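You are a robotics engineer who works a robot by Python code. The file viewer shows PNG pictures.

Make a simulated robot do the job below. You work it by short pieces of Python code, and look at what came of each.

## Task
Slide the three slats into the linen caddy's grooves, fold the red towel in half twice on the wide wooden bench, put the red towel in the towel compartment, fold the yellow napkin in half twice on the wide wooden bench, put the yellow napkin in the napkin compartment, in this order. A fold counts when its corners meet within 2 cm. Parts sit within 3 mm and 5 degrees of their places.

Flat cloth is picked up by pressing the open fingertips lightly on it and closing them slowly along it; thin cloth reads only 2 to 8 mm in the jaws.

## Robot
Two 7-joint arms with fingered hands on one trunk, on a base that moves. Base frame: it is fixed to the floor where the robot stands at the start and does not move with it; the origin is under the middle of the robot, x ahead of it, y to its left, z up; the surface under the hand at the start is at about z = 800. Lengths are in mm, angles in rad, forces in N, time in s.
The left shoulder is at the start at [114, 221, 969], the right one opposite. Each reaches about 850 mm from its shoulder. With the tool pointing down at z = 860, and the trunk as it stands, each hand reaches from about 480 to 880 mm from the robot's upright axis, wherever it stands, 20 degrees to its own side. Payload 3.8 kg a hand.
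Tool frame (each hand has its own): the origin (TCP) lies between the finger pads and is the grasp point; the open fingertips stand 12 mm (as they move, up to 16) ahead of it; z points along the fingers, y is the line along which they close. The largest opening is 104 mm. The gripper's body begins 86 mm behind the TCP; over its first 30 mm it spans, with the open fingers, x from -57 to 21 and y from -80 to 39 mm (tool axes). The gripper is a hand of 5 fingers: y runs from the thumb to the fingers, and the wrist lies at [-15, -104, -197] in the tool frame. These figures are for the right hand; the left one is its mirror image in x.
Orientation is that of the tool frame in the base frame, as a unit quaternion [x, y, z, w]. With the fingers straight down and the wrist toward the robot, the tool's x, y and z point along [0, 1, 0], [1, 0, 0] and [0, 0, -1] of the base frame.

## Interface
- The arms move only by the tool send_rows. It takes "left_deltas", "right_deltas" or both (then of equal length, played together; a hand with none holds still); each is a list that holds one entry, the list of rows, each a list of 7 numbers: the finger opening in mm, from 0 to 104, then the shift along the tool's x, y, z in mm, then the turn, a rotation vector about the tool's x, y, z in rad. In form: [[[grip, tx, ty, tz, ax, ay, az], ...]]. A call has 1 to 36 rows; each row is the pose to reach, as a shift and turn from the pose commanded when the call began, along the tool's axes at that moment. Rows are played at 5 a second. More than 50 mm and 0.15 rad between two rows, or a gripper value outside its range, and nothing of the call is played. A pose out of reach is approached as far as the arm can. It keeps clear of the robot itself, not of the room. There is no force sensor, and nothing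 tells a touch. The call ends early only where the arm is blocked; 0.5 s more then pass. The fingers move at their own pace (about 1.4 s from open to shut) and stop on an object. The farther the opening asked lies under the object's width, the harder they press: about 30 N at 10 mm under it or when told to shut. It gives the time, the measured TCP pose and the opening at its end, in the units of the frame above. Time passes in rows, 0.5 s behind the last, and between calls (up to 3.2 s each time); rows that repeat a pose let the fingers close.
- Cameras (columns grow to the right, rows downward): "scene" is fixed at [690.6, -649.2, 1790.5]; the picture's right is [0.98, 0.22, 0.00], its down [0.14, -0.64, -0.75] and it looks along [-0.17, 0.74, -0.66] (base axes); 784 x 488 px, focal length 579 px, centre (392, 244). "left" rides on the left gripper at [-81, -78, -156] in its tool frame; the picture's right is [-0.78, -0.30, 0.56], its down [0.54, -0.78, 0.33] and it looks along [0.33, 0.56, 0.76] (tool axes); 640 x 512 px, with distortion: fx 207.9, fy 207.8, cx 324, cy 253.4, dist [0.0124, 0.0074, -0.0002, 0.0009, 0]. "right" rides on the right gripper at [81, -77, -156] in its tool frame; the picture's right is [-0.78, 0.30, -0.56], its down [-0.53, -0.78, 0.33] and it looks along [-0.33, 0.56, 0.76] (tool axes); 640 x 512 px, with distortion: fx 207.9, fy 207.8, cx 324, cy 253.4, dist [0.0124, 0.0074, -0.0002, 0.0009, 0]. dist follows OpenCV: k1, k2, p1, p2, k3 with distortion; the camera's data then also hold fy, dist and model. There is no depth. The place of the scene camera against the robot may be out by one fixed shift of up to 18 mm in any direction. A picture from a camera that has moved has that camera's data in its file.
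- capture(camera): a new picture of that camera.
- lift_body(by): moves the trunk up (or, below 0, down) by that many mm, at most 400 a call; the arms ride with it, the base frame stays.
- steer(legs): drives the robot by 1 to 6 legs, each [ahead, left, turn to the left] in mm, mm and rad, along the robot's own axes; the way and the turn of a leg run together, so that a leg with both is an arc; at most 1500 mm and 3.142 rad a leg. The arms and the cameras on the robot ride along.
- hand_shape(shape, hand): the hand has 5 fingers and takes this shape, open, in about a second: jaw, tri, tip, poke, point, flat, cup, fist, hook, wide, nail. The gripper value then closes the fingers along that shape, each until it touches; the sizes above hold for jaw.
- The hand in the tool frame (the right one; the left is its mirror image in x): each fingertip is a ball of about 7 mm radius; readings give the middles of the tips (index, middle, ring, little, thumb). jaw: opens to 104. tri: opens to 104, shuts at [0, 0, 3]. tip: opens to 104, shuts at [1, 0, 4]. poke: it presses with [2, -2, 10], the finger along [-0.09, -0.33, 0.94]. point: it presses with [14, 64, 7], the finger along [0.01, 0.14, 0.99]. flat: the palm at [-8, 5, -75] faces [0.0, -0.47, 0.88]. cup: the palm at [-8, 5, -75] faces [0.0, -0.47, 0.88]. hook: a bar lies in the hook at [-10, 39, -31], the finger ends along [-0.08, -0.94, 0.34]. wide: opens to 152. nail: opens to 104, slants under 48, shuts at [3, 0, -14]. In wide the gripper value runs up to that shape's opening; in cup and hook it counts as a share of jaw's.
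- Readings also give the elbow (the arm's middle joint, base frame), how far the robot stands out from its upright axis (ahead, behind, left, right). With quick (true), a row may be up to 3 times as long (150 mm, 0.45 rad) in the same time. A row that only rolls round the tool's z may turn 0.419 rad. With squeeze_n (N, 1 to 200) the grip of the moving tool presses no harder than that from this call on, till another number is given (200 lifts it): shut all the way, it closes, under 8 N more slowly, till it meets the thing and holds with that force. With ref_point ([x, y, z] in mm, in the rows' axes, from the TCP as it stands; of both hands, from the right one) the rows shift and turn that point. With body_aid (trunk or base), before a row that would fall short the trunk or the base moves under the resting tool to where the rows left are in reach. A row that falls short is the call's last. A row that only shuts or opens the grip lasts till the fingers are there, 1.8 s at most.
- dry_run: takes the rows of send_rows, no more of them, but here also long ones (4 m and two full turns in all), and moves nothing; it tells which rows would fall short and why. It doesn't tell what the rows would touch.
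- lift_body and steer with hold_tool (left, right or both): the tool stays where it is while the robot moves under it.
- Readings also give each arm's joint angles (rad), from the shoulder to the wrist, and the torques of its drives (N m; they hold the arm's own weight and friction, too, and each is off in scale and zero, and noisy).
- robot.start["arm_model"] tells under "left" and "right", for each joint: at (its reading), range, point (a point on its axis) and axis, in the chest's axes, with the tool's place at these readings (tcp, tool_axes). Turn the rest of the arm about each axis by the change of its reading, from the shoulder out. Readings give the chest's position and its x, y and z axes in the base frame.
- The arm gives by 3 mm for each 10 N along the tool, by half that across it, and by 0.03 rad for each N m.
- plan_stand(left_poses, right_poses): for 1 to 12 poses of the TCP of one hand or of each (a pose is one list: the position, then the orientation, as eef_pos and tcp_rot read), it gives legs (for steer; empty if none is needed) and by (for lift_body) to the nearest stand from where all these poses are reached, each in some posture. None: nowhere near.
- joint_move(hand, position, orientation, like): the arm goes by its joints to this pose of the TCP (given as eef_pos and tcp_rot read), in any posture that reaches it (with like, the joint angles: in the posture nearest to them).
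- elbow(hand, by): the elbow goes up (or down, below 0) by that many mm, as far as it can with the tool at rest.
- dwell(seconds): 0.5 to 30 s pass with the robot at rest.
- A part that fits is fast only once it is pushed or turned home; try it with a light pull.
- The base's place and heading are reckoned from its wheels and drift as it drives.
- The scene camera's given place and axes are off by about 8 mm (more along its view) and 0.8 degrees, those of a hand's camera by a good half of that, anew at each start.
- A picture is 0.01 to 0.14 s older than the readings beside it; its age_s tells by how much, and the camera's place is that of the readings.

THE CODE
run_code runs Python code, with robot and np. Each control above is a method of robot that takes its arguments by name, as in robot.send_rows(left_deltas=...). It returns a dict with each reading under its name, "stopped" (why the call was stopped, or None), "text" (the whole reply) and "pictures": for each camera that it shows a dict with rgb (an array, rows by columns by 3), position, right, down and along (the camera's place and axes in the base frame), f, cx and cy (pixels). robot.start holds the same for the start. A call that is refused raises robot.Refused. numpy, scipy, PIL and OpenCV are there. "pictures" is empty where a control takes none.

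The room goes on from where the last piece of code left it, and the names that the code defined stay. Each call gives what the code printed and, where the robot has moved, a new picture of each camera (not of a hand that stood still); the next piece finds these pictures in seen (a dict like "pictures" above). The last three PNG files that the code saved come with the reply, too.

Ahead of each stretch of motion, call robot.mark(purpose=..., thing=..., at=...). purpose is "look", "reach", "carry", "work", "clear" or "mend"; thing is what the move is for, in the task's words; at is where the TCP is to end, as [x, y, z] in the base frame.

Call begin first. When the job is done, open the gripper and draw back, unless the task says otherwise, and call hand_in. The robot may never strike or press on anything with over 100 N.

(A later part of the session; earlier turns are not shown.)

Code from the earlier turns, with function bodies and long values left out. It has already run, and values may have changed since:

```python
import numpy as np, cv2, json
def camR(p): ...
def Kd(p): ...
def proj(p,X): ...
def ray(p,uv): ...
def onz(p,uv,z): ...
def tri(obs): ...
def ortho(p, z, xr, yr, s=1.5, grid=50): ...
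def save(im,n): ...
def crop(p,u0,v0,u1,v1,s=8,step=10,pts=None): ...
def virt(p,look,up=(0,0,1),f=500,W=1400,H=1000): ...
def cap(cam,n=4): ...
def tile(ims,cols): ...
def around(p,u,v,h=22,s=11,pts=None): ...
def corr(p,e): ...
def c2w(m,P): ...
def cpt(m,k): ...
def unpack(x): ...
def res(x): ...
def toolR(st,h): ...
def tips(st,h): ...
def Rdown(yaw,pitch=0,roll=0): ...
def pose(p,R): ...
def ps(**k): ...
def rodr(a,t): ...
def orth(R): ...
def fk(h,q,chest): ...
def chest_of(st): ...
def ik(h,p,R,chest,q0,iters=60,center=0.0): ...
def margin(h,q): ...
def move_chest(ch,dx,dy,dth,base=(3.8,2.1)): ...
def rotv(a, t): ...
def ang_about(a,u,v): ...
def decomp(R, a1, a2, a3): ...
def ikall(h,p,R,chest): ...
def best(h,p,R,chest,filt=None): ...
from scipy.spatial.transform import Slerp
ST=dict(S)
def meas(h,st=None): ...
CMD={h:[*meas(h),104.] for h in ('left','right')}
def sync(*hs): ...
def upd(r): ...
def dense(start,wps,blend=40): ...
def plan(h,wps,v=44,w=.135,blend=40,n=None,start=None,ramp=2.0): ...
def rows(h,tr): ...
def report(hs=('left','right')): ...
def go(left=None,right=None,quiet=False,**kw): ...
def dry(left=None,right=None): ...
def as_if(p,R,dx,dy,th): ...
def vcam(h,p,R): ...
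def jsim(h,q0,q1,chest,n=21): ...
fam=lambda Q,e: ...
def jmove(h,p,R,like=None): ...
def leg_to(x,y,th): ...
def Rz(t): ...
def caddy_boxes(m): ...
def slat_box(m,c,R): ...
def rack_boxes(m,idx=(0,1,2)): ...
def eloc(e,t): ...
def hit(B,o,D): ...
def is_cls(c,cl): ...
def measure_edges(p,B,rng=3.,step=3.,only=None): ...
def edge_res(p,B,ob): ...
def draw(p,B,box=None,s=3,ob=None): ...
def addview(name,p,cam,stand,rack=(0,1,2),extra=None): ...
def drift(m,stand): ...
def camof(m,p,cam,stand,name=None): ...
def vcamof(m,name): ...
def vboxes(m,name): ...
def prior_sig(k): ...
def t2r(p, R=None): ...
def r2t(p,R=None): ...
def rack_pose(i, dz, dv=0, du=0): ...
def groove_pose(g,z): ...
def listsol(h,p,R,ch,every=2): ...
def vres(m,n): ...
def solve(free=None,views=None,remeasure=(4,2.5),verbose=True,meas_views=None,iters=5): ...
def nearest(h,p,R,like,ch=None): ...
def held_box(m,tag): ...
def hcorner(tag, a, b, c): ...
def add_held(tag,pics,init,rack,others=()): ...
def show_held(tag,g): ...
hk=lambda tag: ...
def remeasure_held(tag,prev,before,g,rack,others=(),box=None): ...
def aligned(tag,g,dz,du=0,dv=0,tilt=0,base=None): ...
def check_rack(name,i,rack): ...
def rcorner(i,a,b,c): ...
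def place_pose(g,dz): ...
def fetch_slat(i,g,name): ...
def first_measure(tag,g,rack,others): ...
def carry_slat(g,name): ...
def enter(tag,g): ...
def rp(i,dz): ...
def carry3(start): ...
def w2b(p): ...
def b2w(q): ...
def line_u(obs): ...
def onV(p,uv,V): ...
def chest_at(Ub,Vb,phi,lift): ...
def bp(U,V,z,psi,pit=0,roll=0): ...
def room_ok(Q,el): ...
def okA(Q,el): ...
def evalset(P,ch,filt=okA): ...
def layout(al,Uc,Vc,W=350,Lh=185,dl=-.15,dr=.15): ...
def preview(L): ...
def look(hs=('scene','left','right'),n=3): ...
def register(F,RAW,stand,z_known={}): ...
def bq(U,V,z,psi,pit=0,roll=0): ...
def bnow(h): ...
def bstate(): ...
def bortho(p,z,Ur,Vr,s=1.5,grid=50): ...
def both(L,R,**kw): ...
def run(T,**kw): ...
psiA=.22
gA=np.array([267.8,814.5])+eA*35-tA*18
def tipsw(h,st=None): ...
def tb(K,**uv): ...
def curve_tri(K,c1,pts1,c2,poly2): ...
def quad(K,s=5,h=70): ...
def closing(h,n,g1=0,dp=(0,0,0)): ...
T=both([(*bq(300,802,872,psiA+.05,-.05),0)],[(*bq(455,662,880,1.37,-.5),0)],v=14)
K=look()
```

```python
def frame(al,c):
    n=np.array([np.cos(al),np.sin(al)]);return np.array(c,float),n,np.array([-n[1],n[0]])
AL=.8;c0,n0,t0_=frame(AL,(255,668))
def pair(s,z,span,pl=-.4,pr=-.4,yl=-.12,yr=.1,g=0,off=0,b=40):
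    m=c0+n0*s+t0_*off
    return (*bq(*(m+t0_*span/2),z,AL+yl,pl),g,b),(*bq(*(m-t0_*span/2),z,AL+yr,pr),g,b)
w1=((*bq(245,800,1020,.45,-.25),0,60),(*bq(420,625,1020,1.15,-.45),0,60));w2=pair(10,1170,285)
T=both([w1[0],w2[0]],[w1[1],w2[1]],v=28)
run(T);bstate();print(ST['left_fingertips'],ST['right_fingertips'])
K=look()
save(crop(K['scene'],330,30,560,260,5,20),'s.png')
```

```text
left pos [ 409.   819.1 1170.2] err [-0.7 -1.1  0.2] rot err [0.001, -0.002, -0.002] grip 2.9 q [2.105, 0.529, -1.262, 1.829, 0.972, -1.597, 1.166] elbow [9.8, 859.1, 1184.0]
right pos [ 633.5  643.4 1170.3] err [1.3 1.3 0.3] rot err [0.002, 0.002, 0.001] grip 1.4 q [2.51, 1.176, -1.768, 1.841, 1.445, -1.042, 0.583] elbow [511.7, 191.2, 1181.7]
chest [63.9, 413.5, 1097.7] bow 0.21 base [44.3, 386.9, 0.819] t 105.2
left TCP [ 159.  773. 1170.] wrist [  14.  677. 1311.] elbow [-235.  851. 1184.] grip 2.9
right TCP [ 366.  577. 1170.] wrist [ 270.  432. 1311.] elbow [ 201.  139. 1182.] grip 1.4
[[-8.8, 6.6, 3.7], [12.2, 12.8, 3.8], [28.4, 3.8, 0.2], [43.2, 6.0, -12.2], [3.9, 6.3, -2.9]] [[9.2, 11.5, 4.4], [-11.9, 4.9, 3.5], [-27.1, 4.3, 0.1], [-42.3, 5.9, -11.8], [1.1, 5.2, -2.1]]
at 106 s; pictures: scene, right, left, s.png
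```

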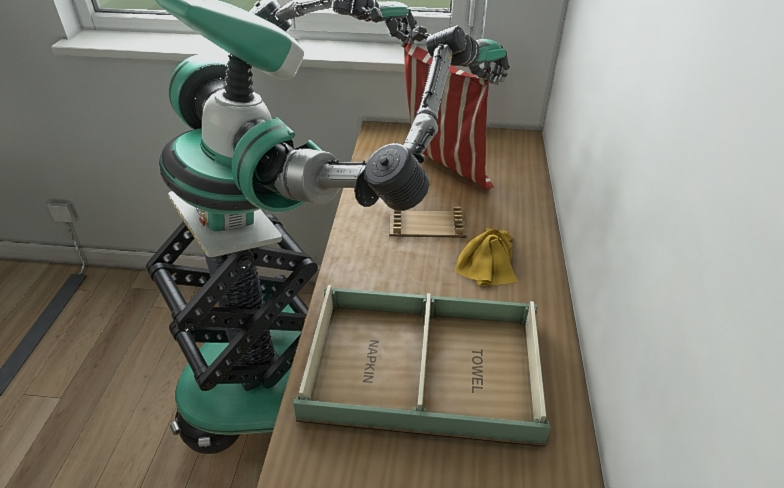

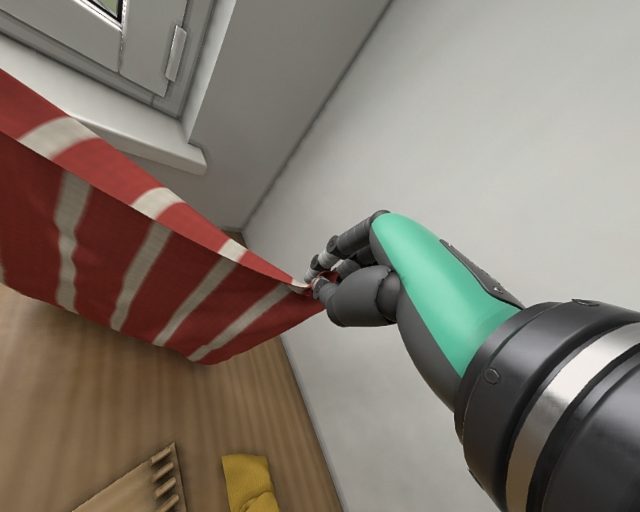

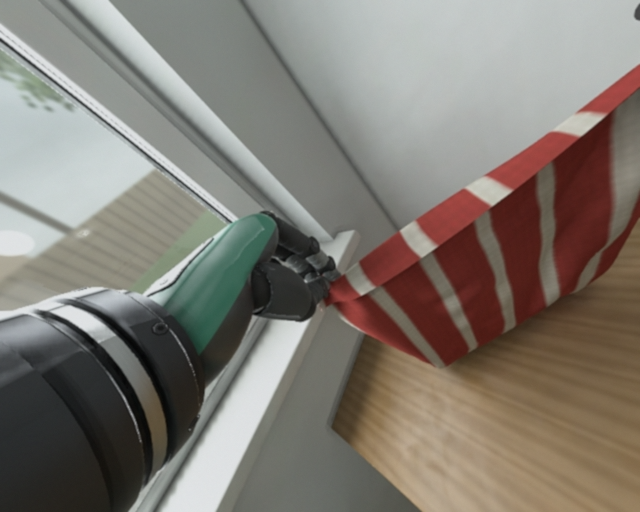

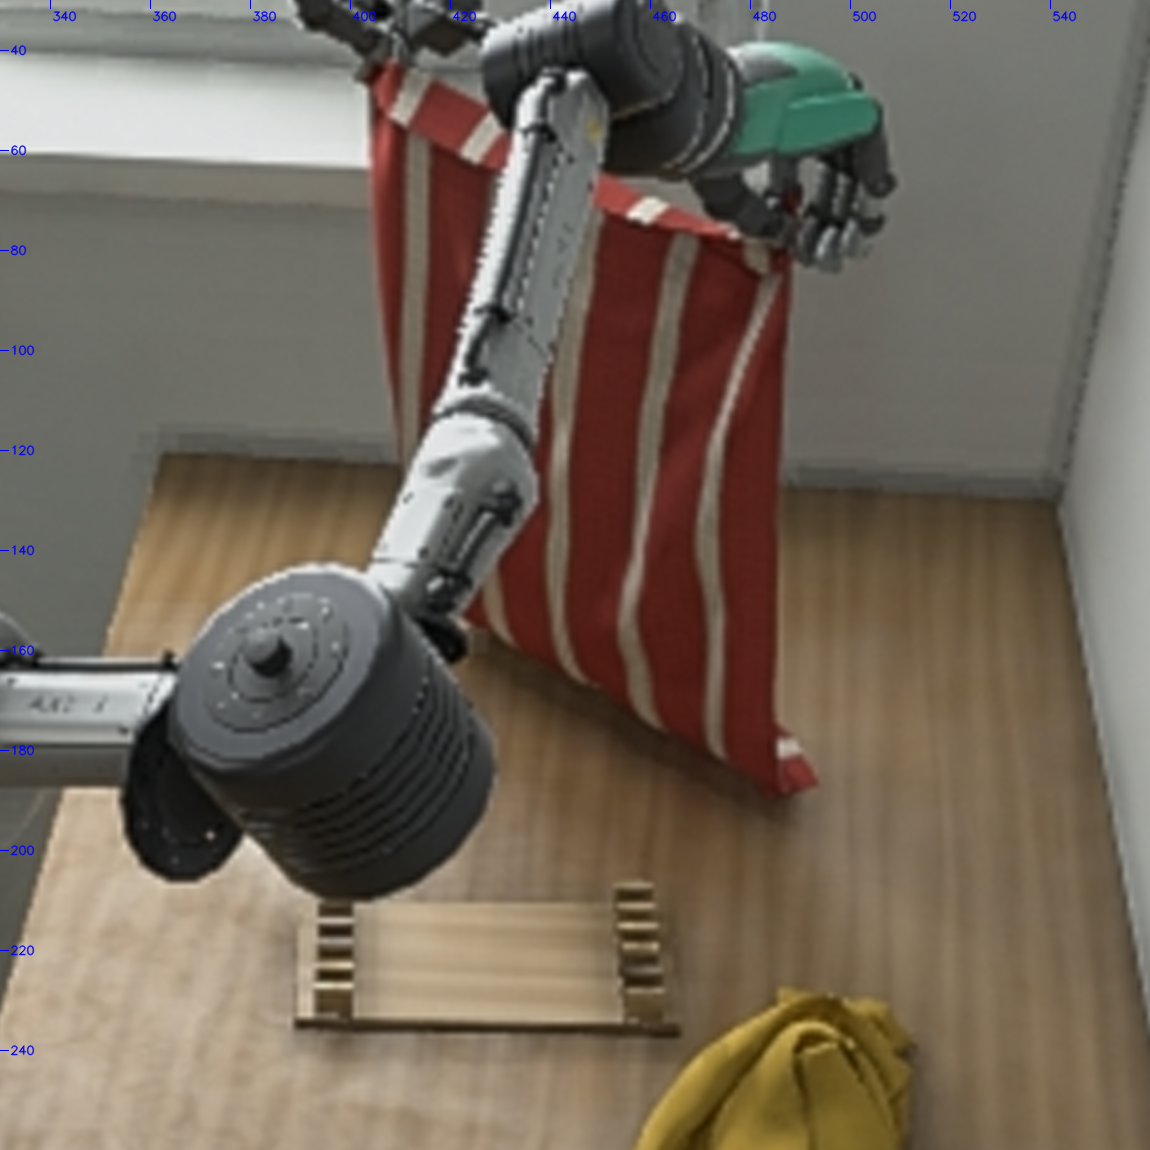

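```python
print('rack corners',[w2b(onz(K['scene'],np.array(u),z)).round().tolist() for u,z in (((459.5,206.8),830),((393,207),830),((465.5,237),800),((389,235),800))],'bottom corner',w2b(onz(K['scene'],np.array((493.7,187)),800)),w2b(onz(K['scene'],np.array((486,189)),800)))
def layout(al,Ur,Vr,W=332,Lh=225,st=205):
    n=np.array([np.cos(al),np.sin(al)]);t=np.array([-n[1],n[0]]);c=np.array([Ur,Vr])+t*W/2
    C=np.array([c+t*W/2,c-t*W/2,c+t*W/2+n*Lh,c-t*W/2+n*Lh])
    ok=(C[:,0]>10).all() and (C[:,0]<580).all() and (C[:,1]<975).all()
    l=c+t*(W/2-18);r=c-t*(W/2-14);pl=al-.35;pr=al-.1
    P=[('left',bp(*(l+n*st),1015,pl,-.8)),('right',bp(*(r+n*st),1015,pr,-.7)),('left',bp(*(l+n*25),815,pl,-.3)),('right',bp(*(r+n*25),815,pr,-.3)),('left',bp(*l,1240,pl,-.5)),('right',bp(*r,1240,pr,-.5))]
    ok&=(l+n*st)[1]<890
    return ok,P
r2=[]
for al in (.95,1.1,1.25,1.4,1.57):
  for Ur in (360,400,440,480):
    for Vr in (550,580):
        ok,P=layout(al,Ur,Vr)
        if not ok:continue
        for Ub,Vb,phi in [(-252,385,.72)]+[(a,b,c) for a in (-252,-320) for b in (230,300,385) for c in (.6,.75,.9,1.05)]:
            m=evalset(P,chest_at(Ub,Vb,phi,100));r2.append((round(float(m.min()),2),al,Ur,Vr,'|',Ub,Vb,phi,m.round(2)))
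r2.sort(key=lambda t:-t[0])
for al in (.95,1.1,1.25,1.4,1.57):
    for o in [o for o in r2 if o[1]==al][:2]+[o for o in r2 if o[1]==al and o[7]==.72][:2]:print(*o)
```

```text
rack corners [[330.0, 519.0, 830.0], [154.0, 499.0, 830.0], [350.0, 432.0, 800.0], [152.0, 418.0, 800.0]] bottom corner [428.15 663.77 800.  ] [405.93 651.4  800.  ]
0.53 1.1 400 550 | -252 230 1.05 [0.53 0.71 0.68 0.82 0.66 0.76]
0.45 1.1 400 550 | -252 230 0.9 [0.81 0.45 0.82 0.96 0.65 0.84]
-0.5 1.1 360 550 | -252 385 0.72 [ 0.51  1.02  0.32  0.59 -0.5 ]
-0.5 1.1 400 550 | -252 385 0.72 [ 0.66  0.91  0.47  0.74 -0.5 ]
0.37 1.25 360 580 | -320 230 1.05 [0.54 0.37 0.59 1.05 0.55 0.84]
0.31 1.25 480 580 | -252 300 1.05 [0.34 0.4  0.34 1.   0.31 0.83]
-0.5 1.25 360 550 | -252 385 0.72 [ 0.34  1.01 -0.5 ]
-0.5 1.25 360 580 | -252 385 0.72 [ 0.38  1.   -0.5 ]
0.1 1.4 480 550 | -252 230 1.05 [0.41 0.1  0.31 0.81 0.24 0.65]
0.08 1.4 440 580 | -320 300 1.05 [0.29 0.11 0.16 0.75 0.08 0.56]
-0.5 1.4 360 550 | -252 385 0.72 [-0.5]
-0.5 1.4 360 580 | -252 385 0.72 [ 0.26  1.02 -0.5 ]
0.06 1.57 480 550 | -252 230 1.05 [0.41 0.14 0.17 0.69 0.06 0.45]
0.0 1.57 480 580 | -252 300 1.05 [0.36 0.44 0.1  0.8  0.   0.55]
-0.5 1.57 360 550 | -252 385 0.72 [-0.5]
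-0.5 1.57 360 580 | -252 385 0.72 [-0.5]
at 106 s; pictures: none, as the robot has not moved
```

```python
AL=1.05;c0,n0,t0_=frame(AL,(272,612))
SP=286
H0=pair(-5,1250,SP,-.35,-.5,-.45,-.05)
mid=pair(55,1180,SP,-.4,-.5,-.42,-.05,b=20)
REV=pair(215,1022,SP,-.7,-.6,-.25,-.05)
FIN=pair(25,818,SP,-.3,-.3,-.28,0)
up=((*bq(155,750,1255,.65,-.38),0,50),(*bq(378,565,1255,.95,-.45),0,50))
T=both([up[0],H0[0],mid[0],REV[0],pair(90,960,SP,-.5,-.45,-.27,0)[0],FIN[0]],[up[1],H0[1],mid[1],REV[1],pair(90,960,SP,-.5,-.45,-.27,0)[1],FIN[1]],v=30)
r=dry(**T)
def pairpath(W,**kw):
    """both hands in step: same timing along matching waypoints"""
    D={h:dense(CMD[h],[w[i] for w in W]) for i,h in enumerate(('left','right'))}
    v=kw.get('v',30);w=kw.get('w',.12);ramp=kw.get('ramp',2.)
    n=min(len(D[h][0]) for h in D);assert len(D['left'][0])==len(D['right'][0])
    d=np.max([np.maximum(np.linalg.norm(np.diff(D[h][0],axis=0),axis=1)/v,(D[h][1][:-1].inv()*D[h][1][1:]).magnitude()/w) for h in D],0)+1e-7
    s=np.r_[0,np.cumsum(d)];N=max(1,int(np.ceil(s[-1]+ramp)));k=np.arange(N)+.5;vel=np.minimum(1,np.minimum(k,N-k)/ramp);u=np.minimum(np.cumsum(vel)/vel.sum()*s[-1],s[-1])
    T={}
    for h,(P,Q,Gp) in D.items():
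        Rr=Slerp(s,Q)(u).as_matrix();T[h]=[(np.array([np.interp(x,s,P[:,j]) for j in range(3)]),Rr[i],float(np.interp(x,s,Gp))) for i,x in enumerate(u)]
    return T
if 'every row' in r['text']:
    T=pairpath([up,H0],v=22);print([round(float(np.linalg.norm(a[0]-b[0]))) for a,b in zip(T['left'],T['right'])])
    run(T);bstate();K=look();save(crop(K['scene'],330,0,560,260,5,20),'s.png')
```

```text
every row is in reach
left fingertips at the last pose, as now bent (base frame): [[429.0, 750.0, 818.0], [417.0, 768.0, 819.0], [399.0, 771.0, 820.0], [386.0, 780.0, 832.0], [418.0, 756.0, 824.0]]
right fingertips at the last pose, as now bent (base frame): [[674.0, 649.0, 817.0], [691.0, 634.0, 816.0], [703.0, 626.0, 819.0], [716.0, 619.0, 831.0], [679.0, 639.0, 821.0]]
[285, 287, 289, 291, 291, 289, 287, 286, 286, 286]
left pos [ 404.5  719.2 1249.9] err [-0.1 -4.4 -0.1] rot err [0.005, -0.001, 0.003] grip 2.9 q [2.276, 0.311, -1.148, 1.681, 1.145, -1.763, 1.145] elbow [53.7, 816.3, 1239.4]
right pos [ 665.1  606.3 1250. ] err [-0.1  0.6  0. ] rot err [-0.004, 0.003, -0.004] grip 1.0 q [2.534, 1.201, -1.653, 1.637, 1.658, -1.054, 0.244] elbow [509.3, 179.5, 1181.4]
chest [62.9, 412.2, 1100.5] bow 0.207 base [44.3, 386.9, 0.819] t 111.5
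left TCP [ 145.  674. 1250.] wrist [  -0.  592. 1399.] elbow [-195.  805. 1239.] grip 2.9
right TCP [ 394.  537. 1250.] wrist [ 305.  373. 1374.] elbow [ 198.  127. 1181.] grip 1.0
at 112 s; pictures: scene, right, left, s.png
```

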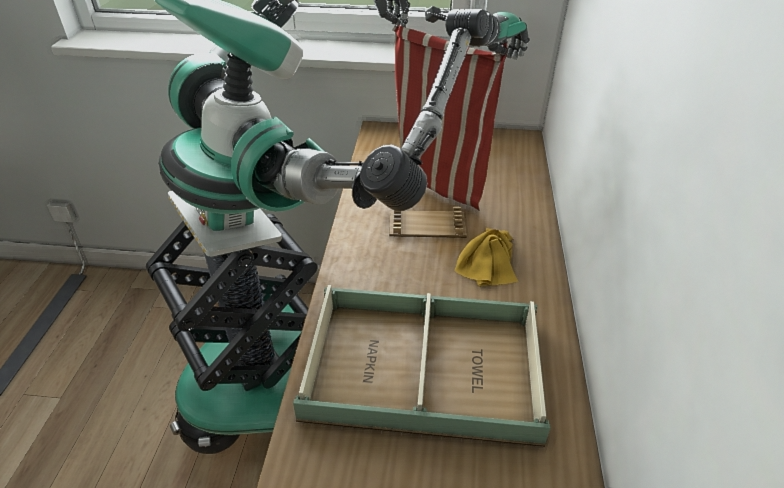

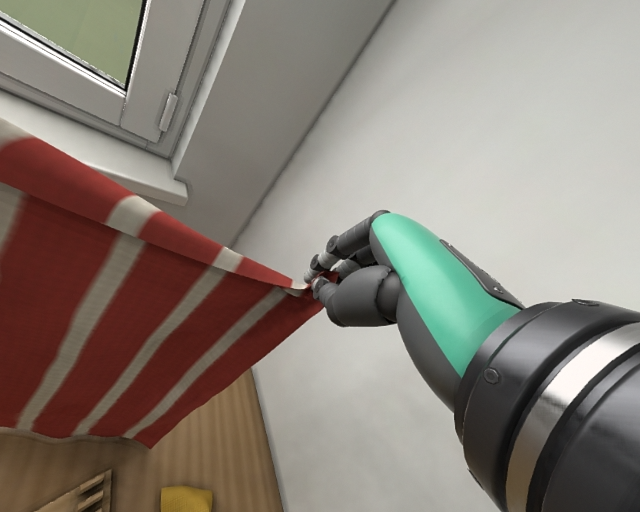

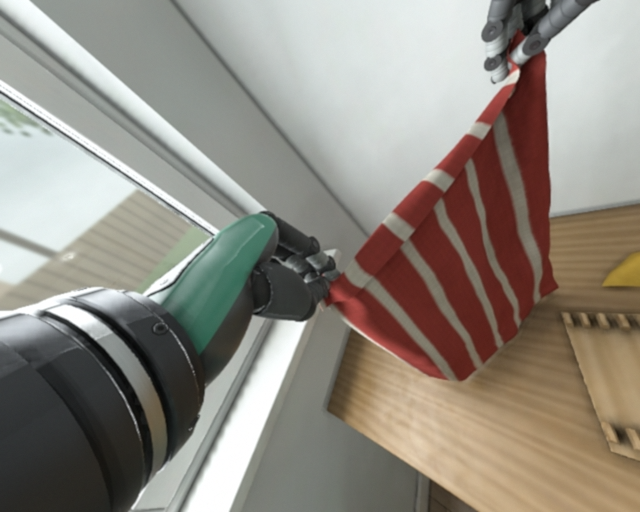

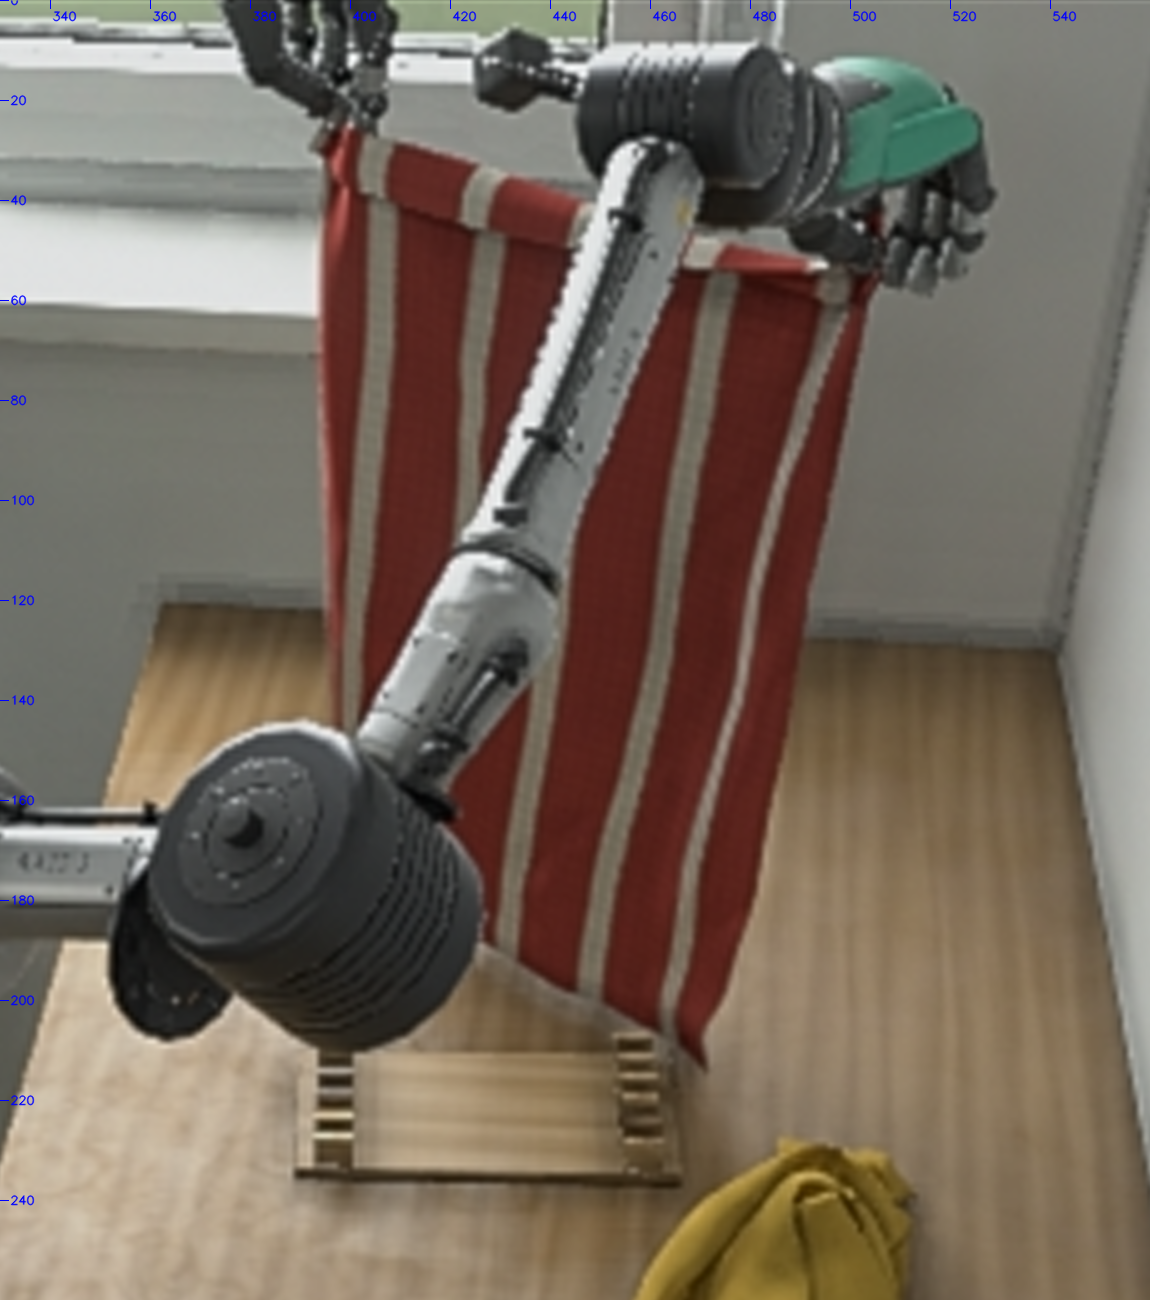

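```python
import inspect
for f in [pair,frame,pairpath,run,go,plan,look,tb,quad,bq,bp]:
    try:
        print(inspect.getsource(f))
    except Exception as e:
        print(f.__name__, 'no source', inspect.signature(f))
K=look()
report()
save(K['scene']['rgb'],'s.png') if False else None
print(type(K), K.keys())
```

```text
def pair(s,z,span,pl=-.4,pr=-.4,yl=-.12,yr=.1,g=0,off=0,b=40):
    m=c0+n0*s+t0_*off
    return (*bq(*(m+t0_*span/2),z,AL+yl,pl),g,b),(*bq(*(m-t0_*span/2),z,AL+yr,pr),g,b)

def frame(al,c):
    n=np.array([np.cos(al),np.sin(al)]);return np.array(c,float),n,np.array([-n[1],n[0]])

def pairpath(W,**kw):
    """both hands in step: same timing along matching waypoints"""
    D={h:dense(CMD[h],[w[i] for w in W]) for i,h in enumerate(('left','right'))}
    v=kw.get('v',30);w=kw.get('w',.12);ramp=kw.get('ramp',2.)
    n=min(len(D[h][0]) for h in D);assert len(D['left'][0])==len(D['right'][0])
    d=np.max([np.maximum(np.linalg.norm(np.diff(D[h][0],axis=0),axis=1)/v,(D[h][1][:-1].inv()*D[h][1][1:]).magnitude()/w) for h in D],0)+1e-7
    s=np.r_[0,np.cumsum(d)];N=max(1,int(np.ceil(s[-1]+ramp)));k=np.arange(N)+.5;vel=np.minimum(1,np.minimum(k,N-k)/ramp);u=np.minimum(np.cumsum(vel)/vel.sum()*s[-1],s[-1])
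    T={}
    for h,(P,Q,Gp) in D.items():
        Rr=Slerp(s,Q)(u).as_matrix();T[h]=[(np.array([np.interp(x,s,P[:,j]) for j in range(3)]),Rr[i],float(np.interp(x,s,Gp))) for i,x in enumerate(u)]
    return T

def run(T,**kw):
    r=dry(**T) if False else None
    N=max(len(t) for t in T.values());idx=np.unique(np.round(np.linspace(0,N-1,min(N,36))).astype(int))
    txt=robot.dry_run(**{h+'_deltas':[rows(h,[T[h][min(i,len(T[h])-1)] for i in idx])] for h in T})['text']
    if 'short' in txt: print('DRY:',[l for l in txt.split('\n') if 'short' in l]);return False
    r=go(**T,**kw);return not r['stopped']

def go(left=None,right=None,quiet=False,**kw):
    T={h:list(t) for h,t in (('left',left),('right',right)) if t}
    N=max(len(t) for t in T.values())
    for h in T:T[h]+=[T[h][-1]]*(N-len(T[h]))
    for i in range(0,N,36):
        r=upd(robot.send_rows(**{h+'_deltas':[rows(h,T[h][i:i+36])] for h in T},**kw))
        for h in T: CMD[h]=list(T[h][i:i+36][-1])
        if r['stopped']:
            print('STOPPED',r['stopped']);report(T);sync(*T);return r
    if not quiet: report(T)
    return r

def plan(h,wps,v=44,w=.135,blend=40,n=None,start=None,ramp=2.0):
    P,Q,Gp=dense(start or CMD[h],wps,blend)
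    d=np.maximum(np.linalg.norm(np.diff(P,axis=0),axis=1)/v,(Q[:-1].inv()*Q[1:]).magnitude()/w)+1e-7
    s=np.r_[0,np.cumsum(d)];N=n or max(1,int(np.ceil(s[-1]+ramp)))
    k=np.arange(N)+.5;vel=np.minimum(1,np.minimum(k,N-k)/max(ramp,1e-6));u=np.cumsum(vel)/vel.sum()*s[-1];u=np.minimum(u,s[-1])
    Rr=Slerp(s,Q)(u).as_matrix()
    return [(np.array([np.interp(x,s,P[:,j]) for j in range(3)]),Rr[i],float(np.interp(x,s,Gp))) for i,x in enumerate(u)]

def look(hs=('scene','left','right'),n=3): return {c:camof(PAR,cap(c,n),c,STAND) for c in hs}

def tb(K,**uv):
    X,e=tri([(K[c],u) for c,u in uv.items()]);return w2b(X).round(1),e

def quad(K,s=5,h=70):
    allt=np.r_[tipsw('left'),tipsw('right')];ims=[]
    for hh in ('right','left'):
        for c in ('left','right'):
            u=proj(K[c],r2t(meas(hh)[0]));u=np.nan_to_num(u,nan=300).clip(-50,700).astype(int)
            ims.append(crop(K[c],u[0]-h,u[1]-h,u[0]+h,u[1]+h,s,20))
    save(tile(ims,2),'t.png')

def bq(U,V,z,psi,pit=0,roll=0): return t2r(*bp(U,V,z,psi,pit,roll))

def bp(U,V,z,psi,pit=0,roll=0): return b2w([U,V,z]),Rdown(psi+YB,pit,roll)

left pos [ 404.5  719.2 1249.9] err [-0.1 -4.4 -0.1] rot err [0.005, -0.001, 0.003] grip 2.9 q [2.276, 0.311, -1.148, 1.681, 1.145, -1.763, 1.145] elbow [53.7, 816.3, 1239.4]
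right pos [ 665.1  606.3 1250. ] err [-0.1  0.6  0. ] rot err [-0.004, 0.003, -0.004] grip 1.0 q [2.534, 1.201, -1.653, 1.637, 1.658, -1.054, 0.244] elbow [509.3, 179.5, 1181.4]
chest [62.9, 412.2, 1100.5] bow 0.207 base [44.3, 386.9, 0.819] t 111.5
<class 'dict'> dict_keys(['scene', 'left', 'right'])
at 115 s; pictures: none, as the robot has not moved
```

```python
save(crop(K['scene'],200,0,600,330,3,20),'s.png')
save(crop(K['left'],0,0,640,512,2,40),'l.png')
save(crop(K['right'],0,0,640,512,2,40),'r.png')
print(tb(K,scene=(471,214),left=(557,287),right=(149,449)))
```

```text
(array([379.2, 530.6, 811.5]), [[6.1, -3.0], [2.3, 6.7], [-4.0, 4.8]])
at 115 s; pictures: s.png, l.png, r.png
```

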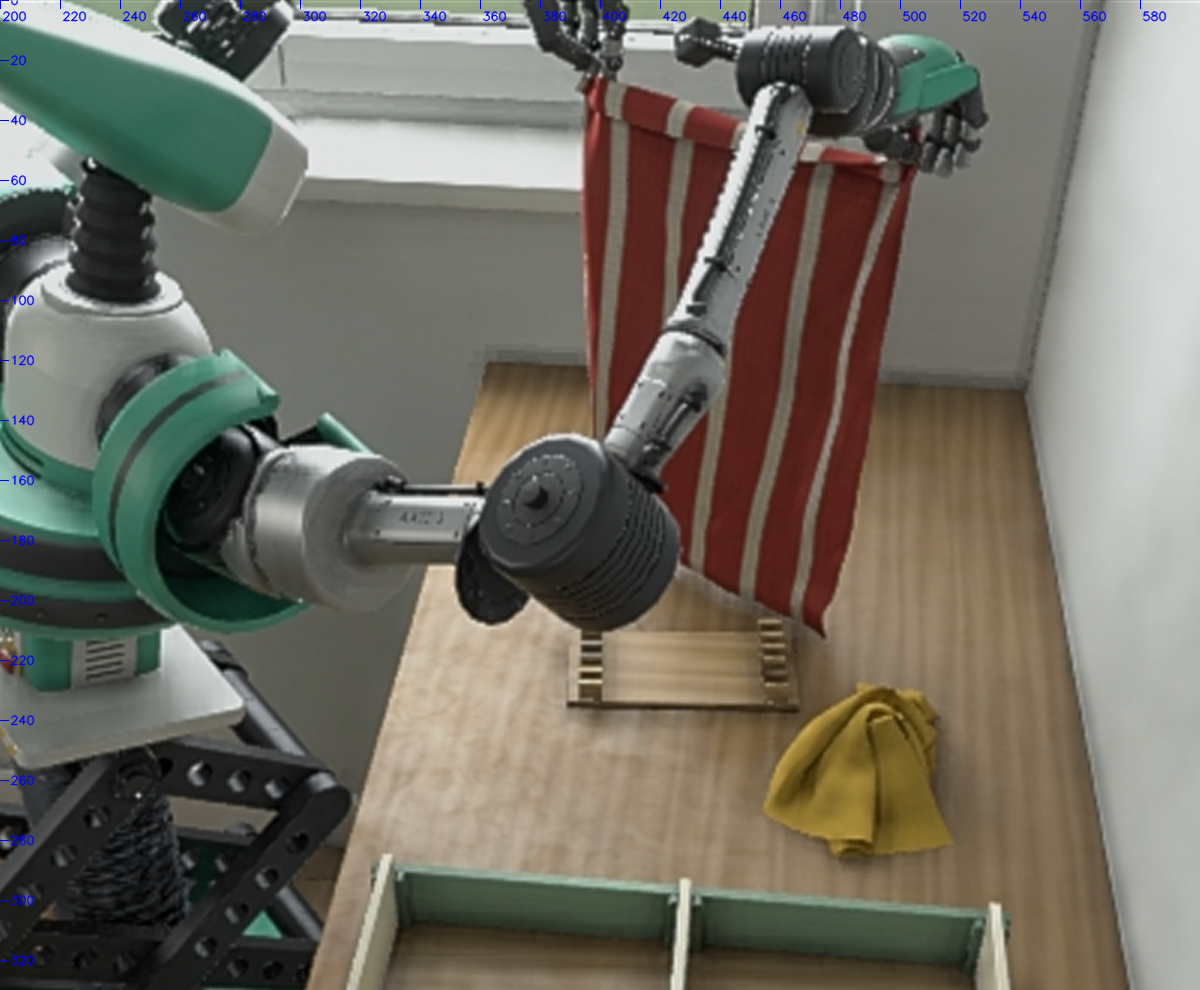

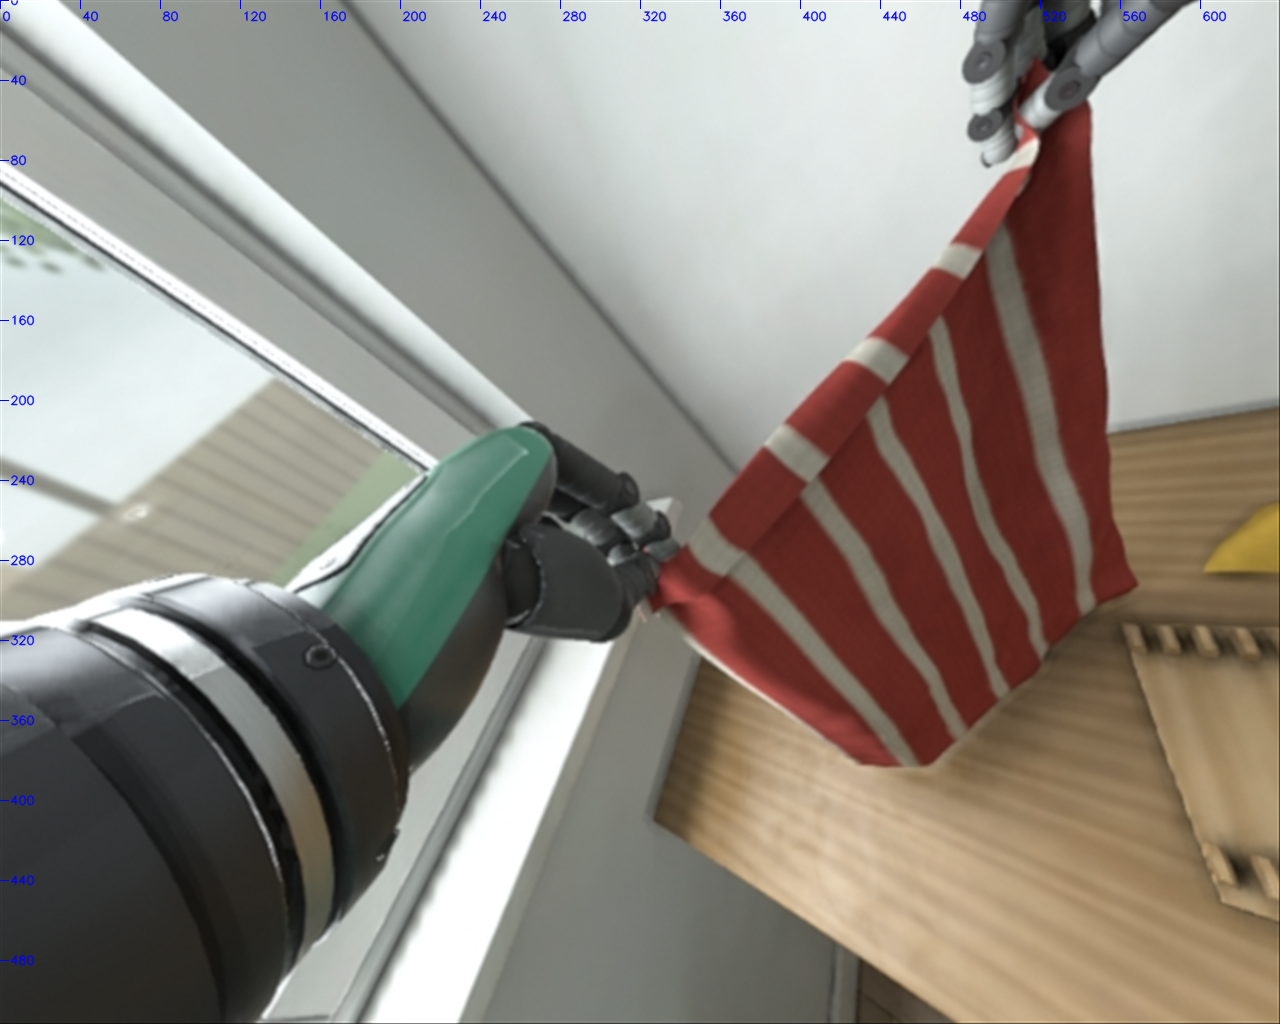

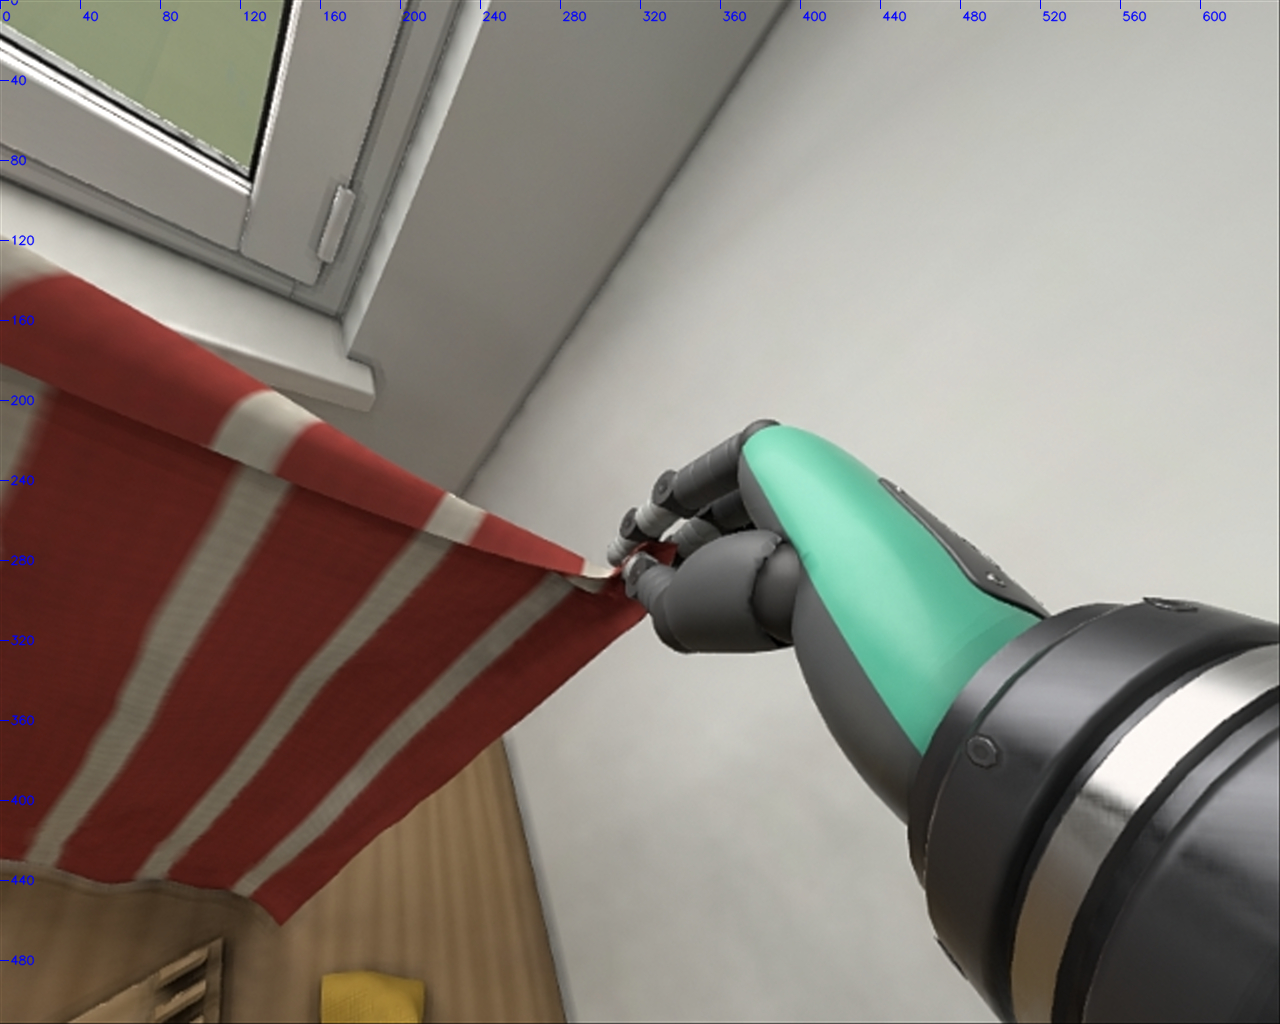

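```python
print(tb(K,scene=(475,212.5),left=(568.5,292.5),right=(140,462)))
print(tb(K,scene=(466.5,205),left=(544,305),right=(121,446)))
print(tb(K,scene=(449,198),left=(520,328),right=(75,440)))
print(tb(K,left=(500,347),right=(20,433)))
for h in ('left','right'): print(w2b(r2t(meas(h)[0])))
print(AL,c0,n0,t0_,SP)
for nm,W in (('mid',mid),('REV',REV),('FIN',FIN)):
    print(nm,[w2b(r2t(w[0])).round(0) for w in W])
```

```text
(array([374.9, 520.3, 816.6]), [[0.7, -0.8], [-0.4, 2.3], [1.8, 1.0]])
(array([350.6, 552.9, 813.2]), [[0.1, -0.2], [-0.3, 0.6], [0.6, 0.4]])
(array([301.7, 587.9, 805.6]), [[-0.0, 0.2], [1.1, -0.1], [-0.2, -1.5]])
(array([254. , 618.9, 808. ]), [[1.1, 0.6], [1.6, -2.0]])
[ 144.9   674.44 1249.9 ]
[ 393.53  537.16 1250.  ]
1.05 [272. 612.] [0.5  0.87] [-0.87  0.5 ] 286
mid [array([ 175.,  731., 1180.]), array([ 423.,  589., 1180.])]
REV [array([ 255.,  870., 1022.]), array([ 503.,  727., 1022.])]
FIN [array([160., 705., 818.]), array([408., 563., 818.])]
at 115 s; pictures: none, as the robot has not moved
```

```python
def st(P):
    P=np.asarray(P,float);d=P[...,:2]-c0
    return np.stack([d@n0,d@t0_,P[...,2]],-1).round(1)
save(crop(K['left'],380,270,600,410,6,20),'l.png')
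for uv in [(427,382),(465,382),(455,382),(481,365),(500,347),(520,328),(544,305),(568.5,292.5)]:
    print(uv,[st(w2b(onz(K['left'],uv,z))).tolist() for z in (805,815,830)])
print(st([350,520,832]))
```

```text
(427, 382) [[57.0, 176.3, 805.0], [53.1, 175.4, 815.0], [47.3, 174.1, 830.0]]
(465, 382) [[6.8, 120.0, 805.0], [3.8, 120.1, 815.0], [-0.6, 120.3, 830.0]]
(455, 382) [[19.1, 133.8, 805.0], [15.9, 133.7, 815.0], [11.1, 133.5, 830.0]]
(481, 365) [[4.4, 71.8, 805.0], [1.5, 72.7, 815.0], [-2.9, 74.2, 830.0]]
(500, 347) [[-0.3, 18.6, 805.0], [-3.1, 20.5, 815.0], [-7.4, 23.3, 830.0]]
(520, 328) [[-4.9, -36.7, 805.0], [-7.6, -33.8, 815.0], [-11.8, -29.5, 830.0]]
(544, 305) [[-9.7, -102.3, 805.0], [-12.4, -98.3, 815.0], [-16.4, -92.2, 830.0]]
(568.5, 292.5) [[-24.0, -145.2, 805.0], [-26.4, -140.4, 815.0], [-30.1, -133.2, 830.0]]
[ -41.  -113.4  832. ]
at 115 s; pictures: l.png
```

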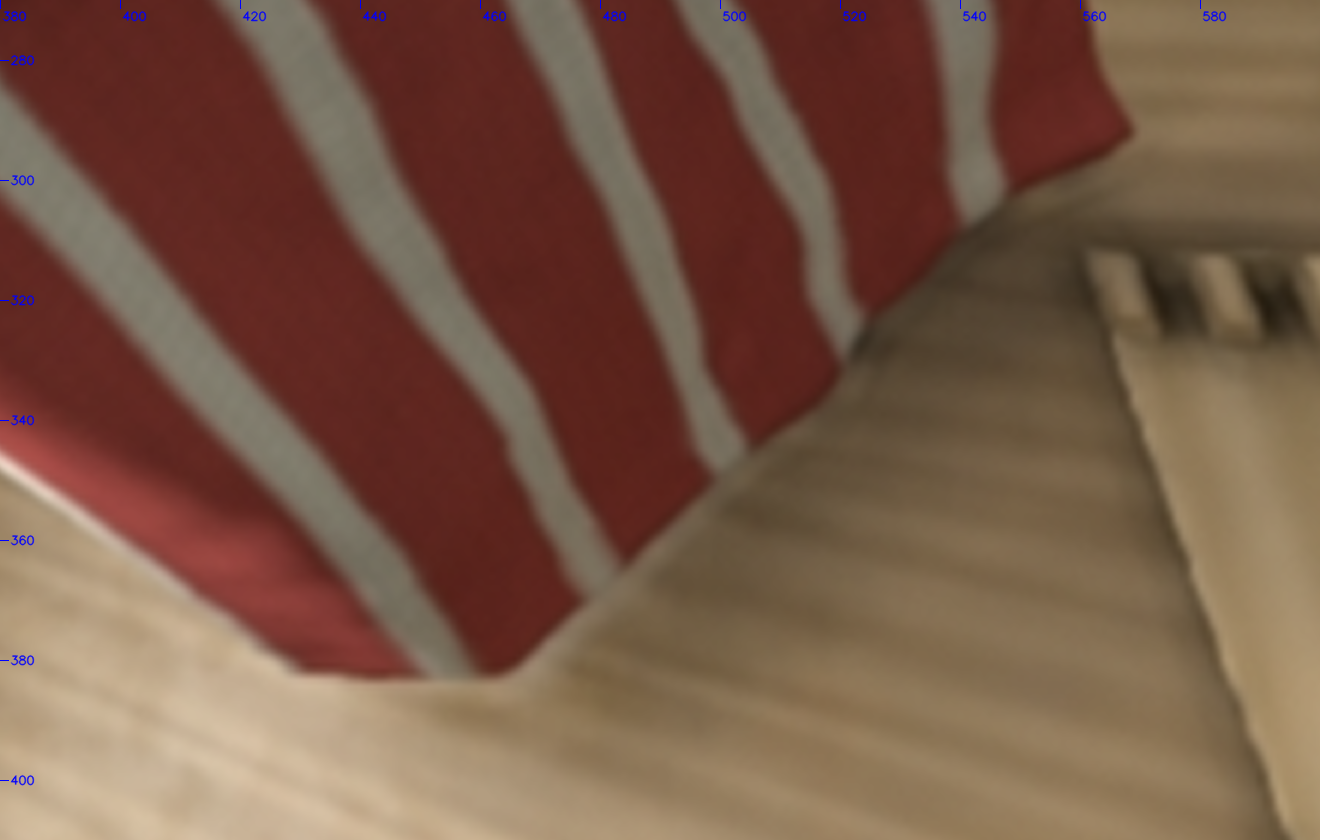

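```python
robot.mark(purpose='work',thing='red towel',at=[float(x) for x in FIN[1][0]])
mid=pair(45,1210,SP,-.4,-.5,-.42,-.05,b=20)
mid2=pair(100,1150,SP,-.5,-.52,-.38,-.05,b=20)
T=pairpath([mid,mid2],v=20); print(len(T['left'])); run(T)
K=look()
save(crop(K['scene'],300,40,600,300,4,20),'s.png')
save(crop(K['left'],280,160,640,512,3,40),'l.png')
save(crop(K['right'],0,160,360,512,3,40),'r.png')
```

```text
10
left pos [ 447.3  816.3 1151.5] err [-0.7 -3.   1.5] rot err [0.004, -0.001, 0.004] grip 2.9 q [2.07, 0.469, -1.344, 1.815, 0.808, -1.513, 1.243] elbow [31.0, 854.1, 1177.6]
right pos [ 708.8  704.7 1149.2] err [ 0.3  3.4 -0.8] rot err [0.001, 0.004, -0.002] grip 1.0 q [2.334, 1.052, -1.792, 1.541, 1.531, -0.707, 0.325] elbow [524.3, 230.0, 1173.5]
chest [62.6, 412.5, 1098.0] bow 0.208 base [44.3, 386.9, 0.819] t 117.6
at 118 s; pictures: scene, right, left, s.png, l.png, r.png
```

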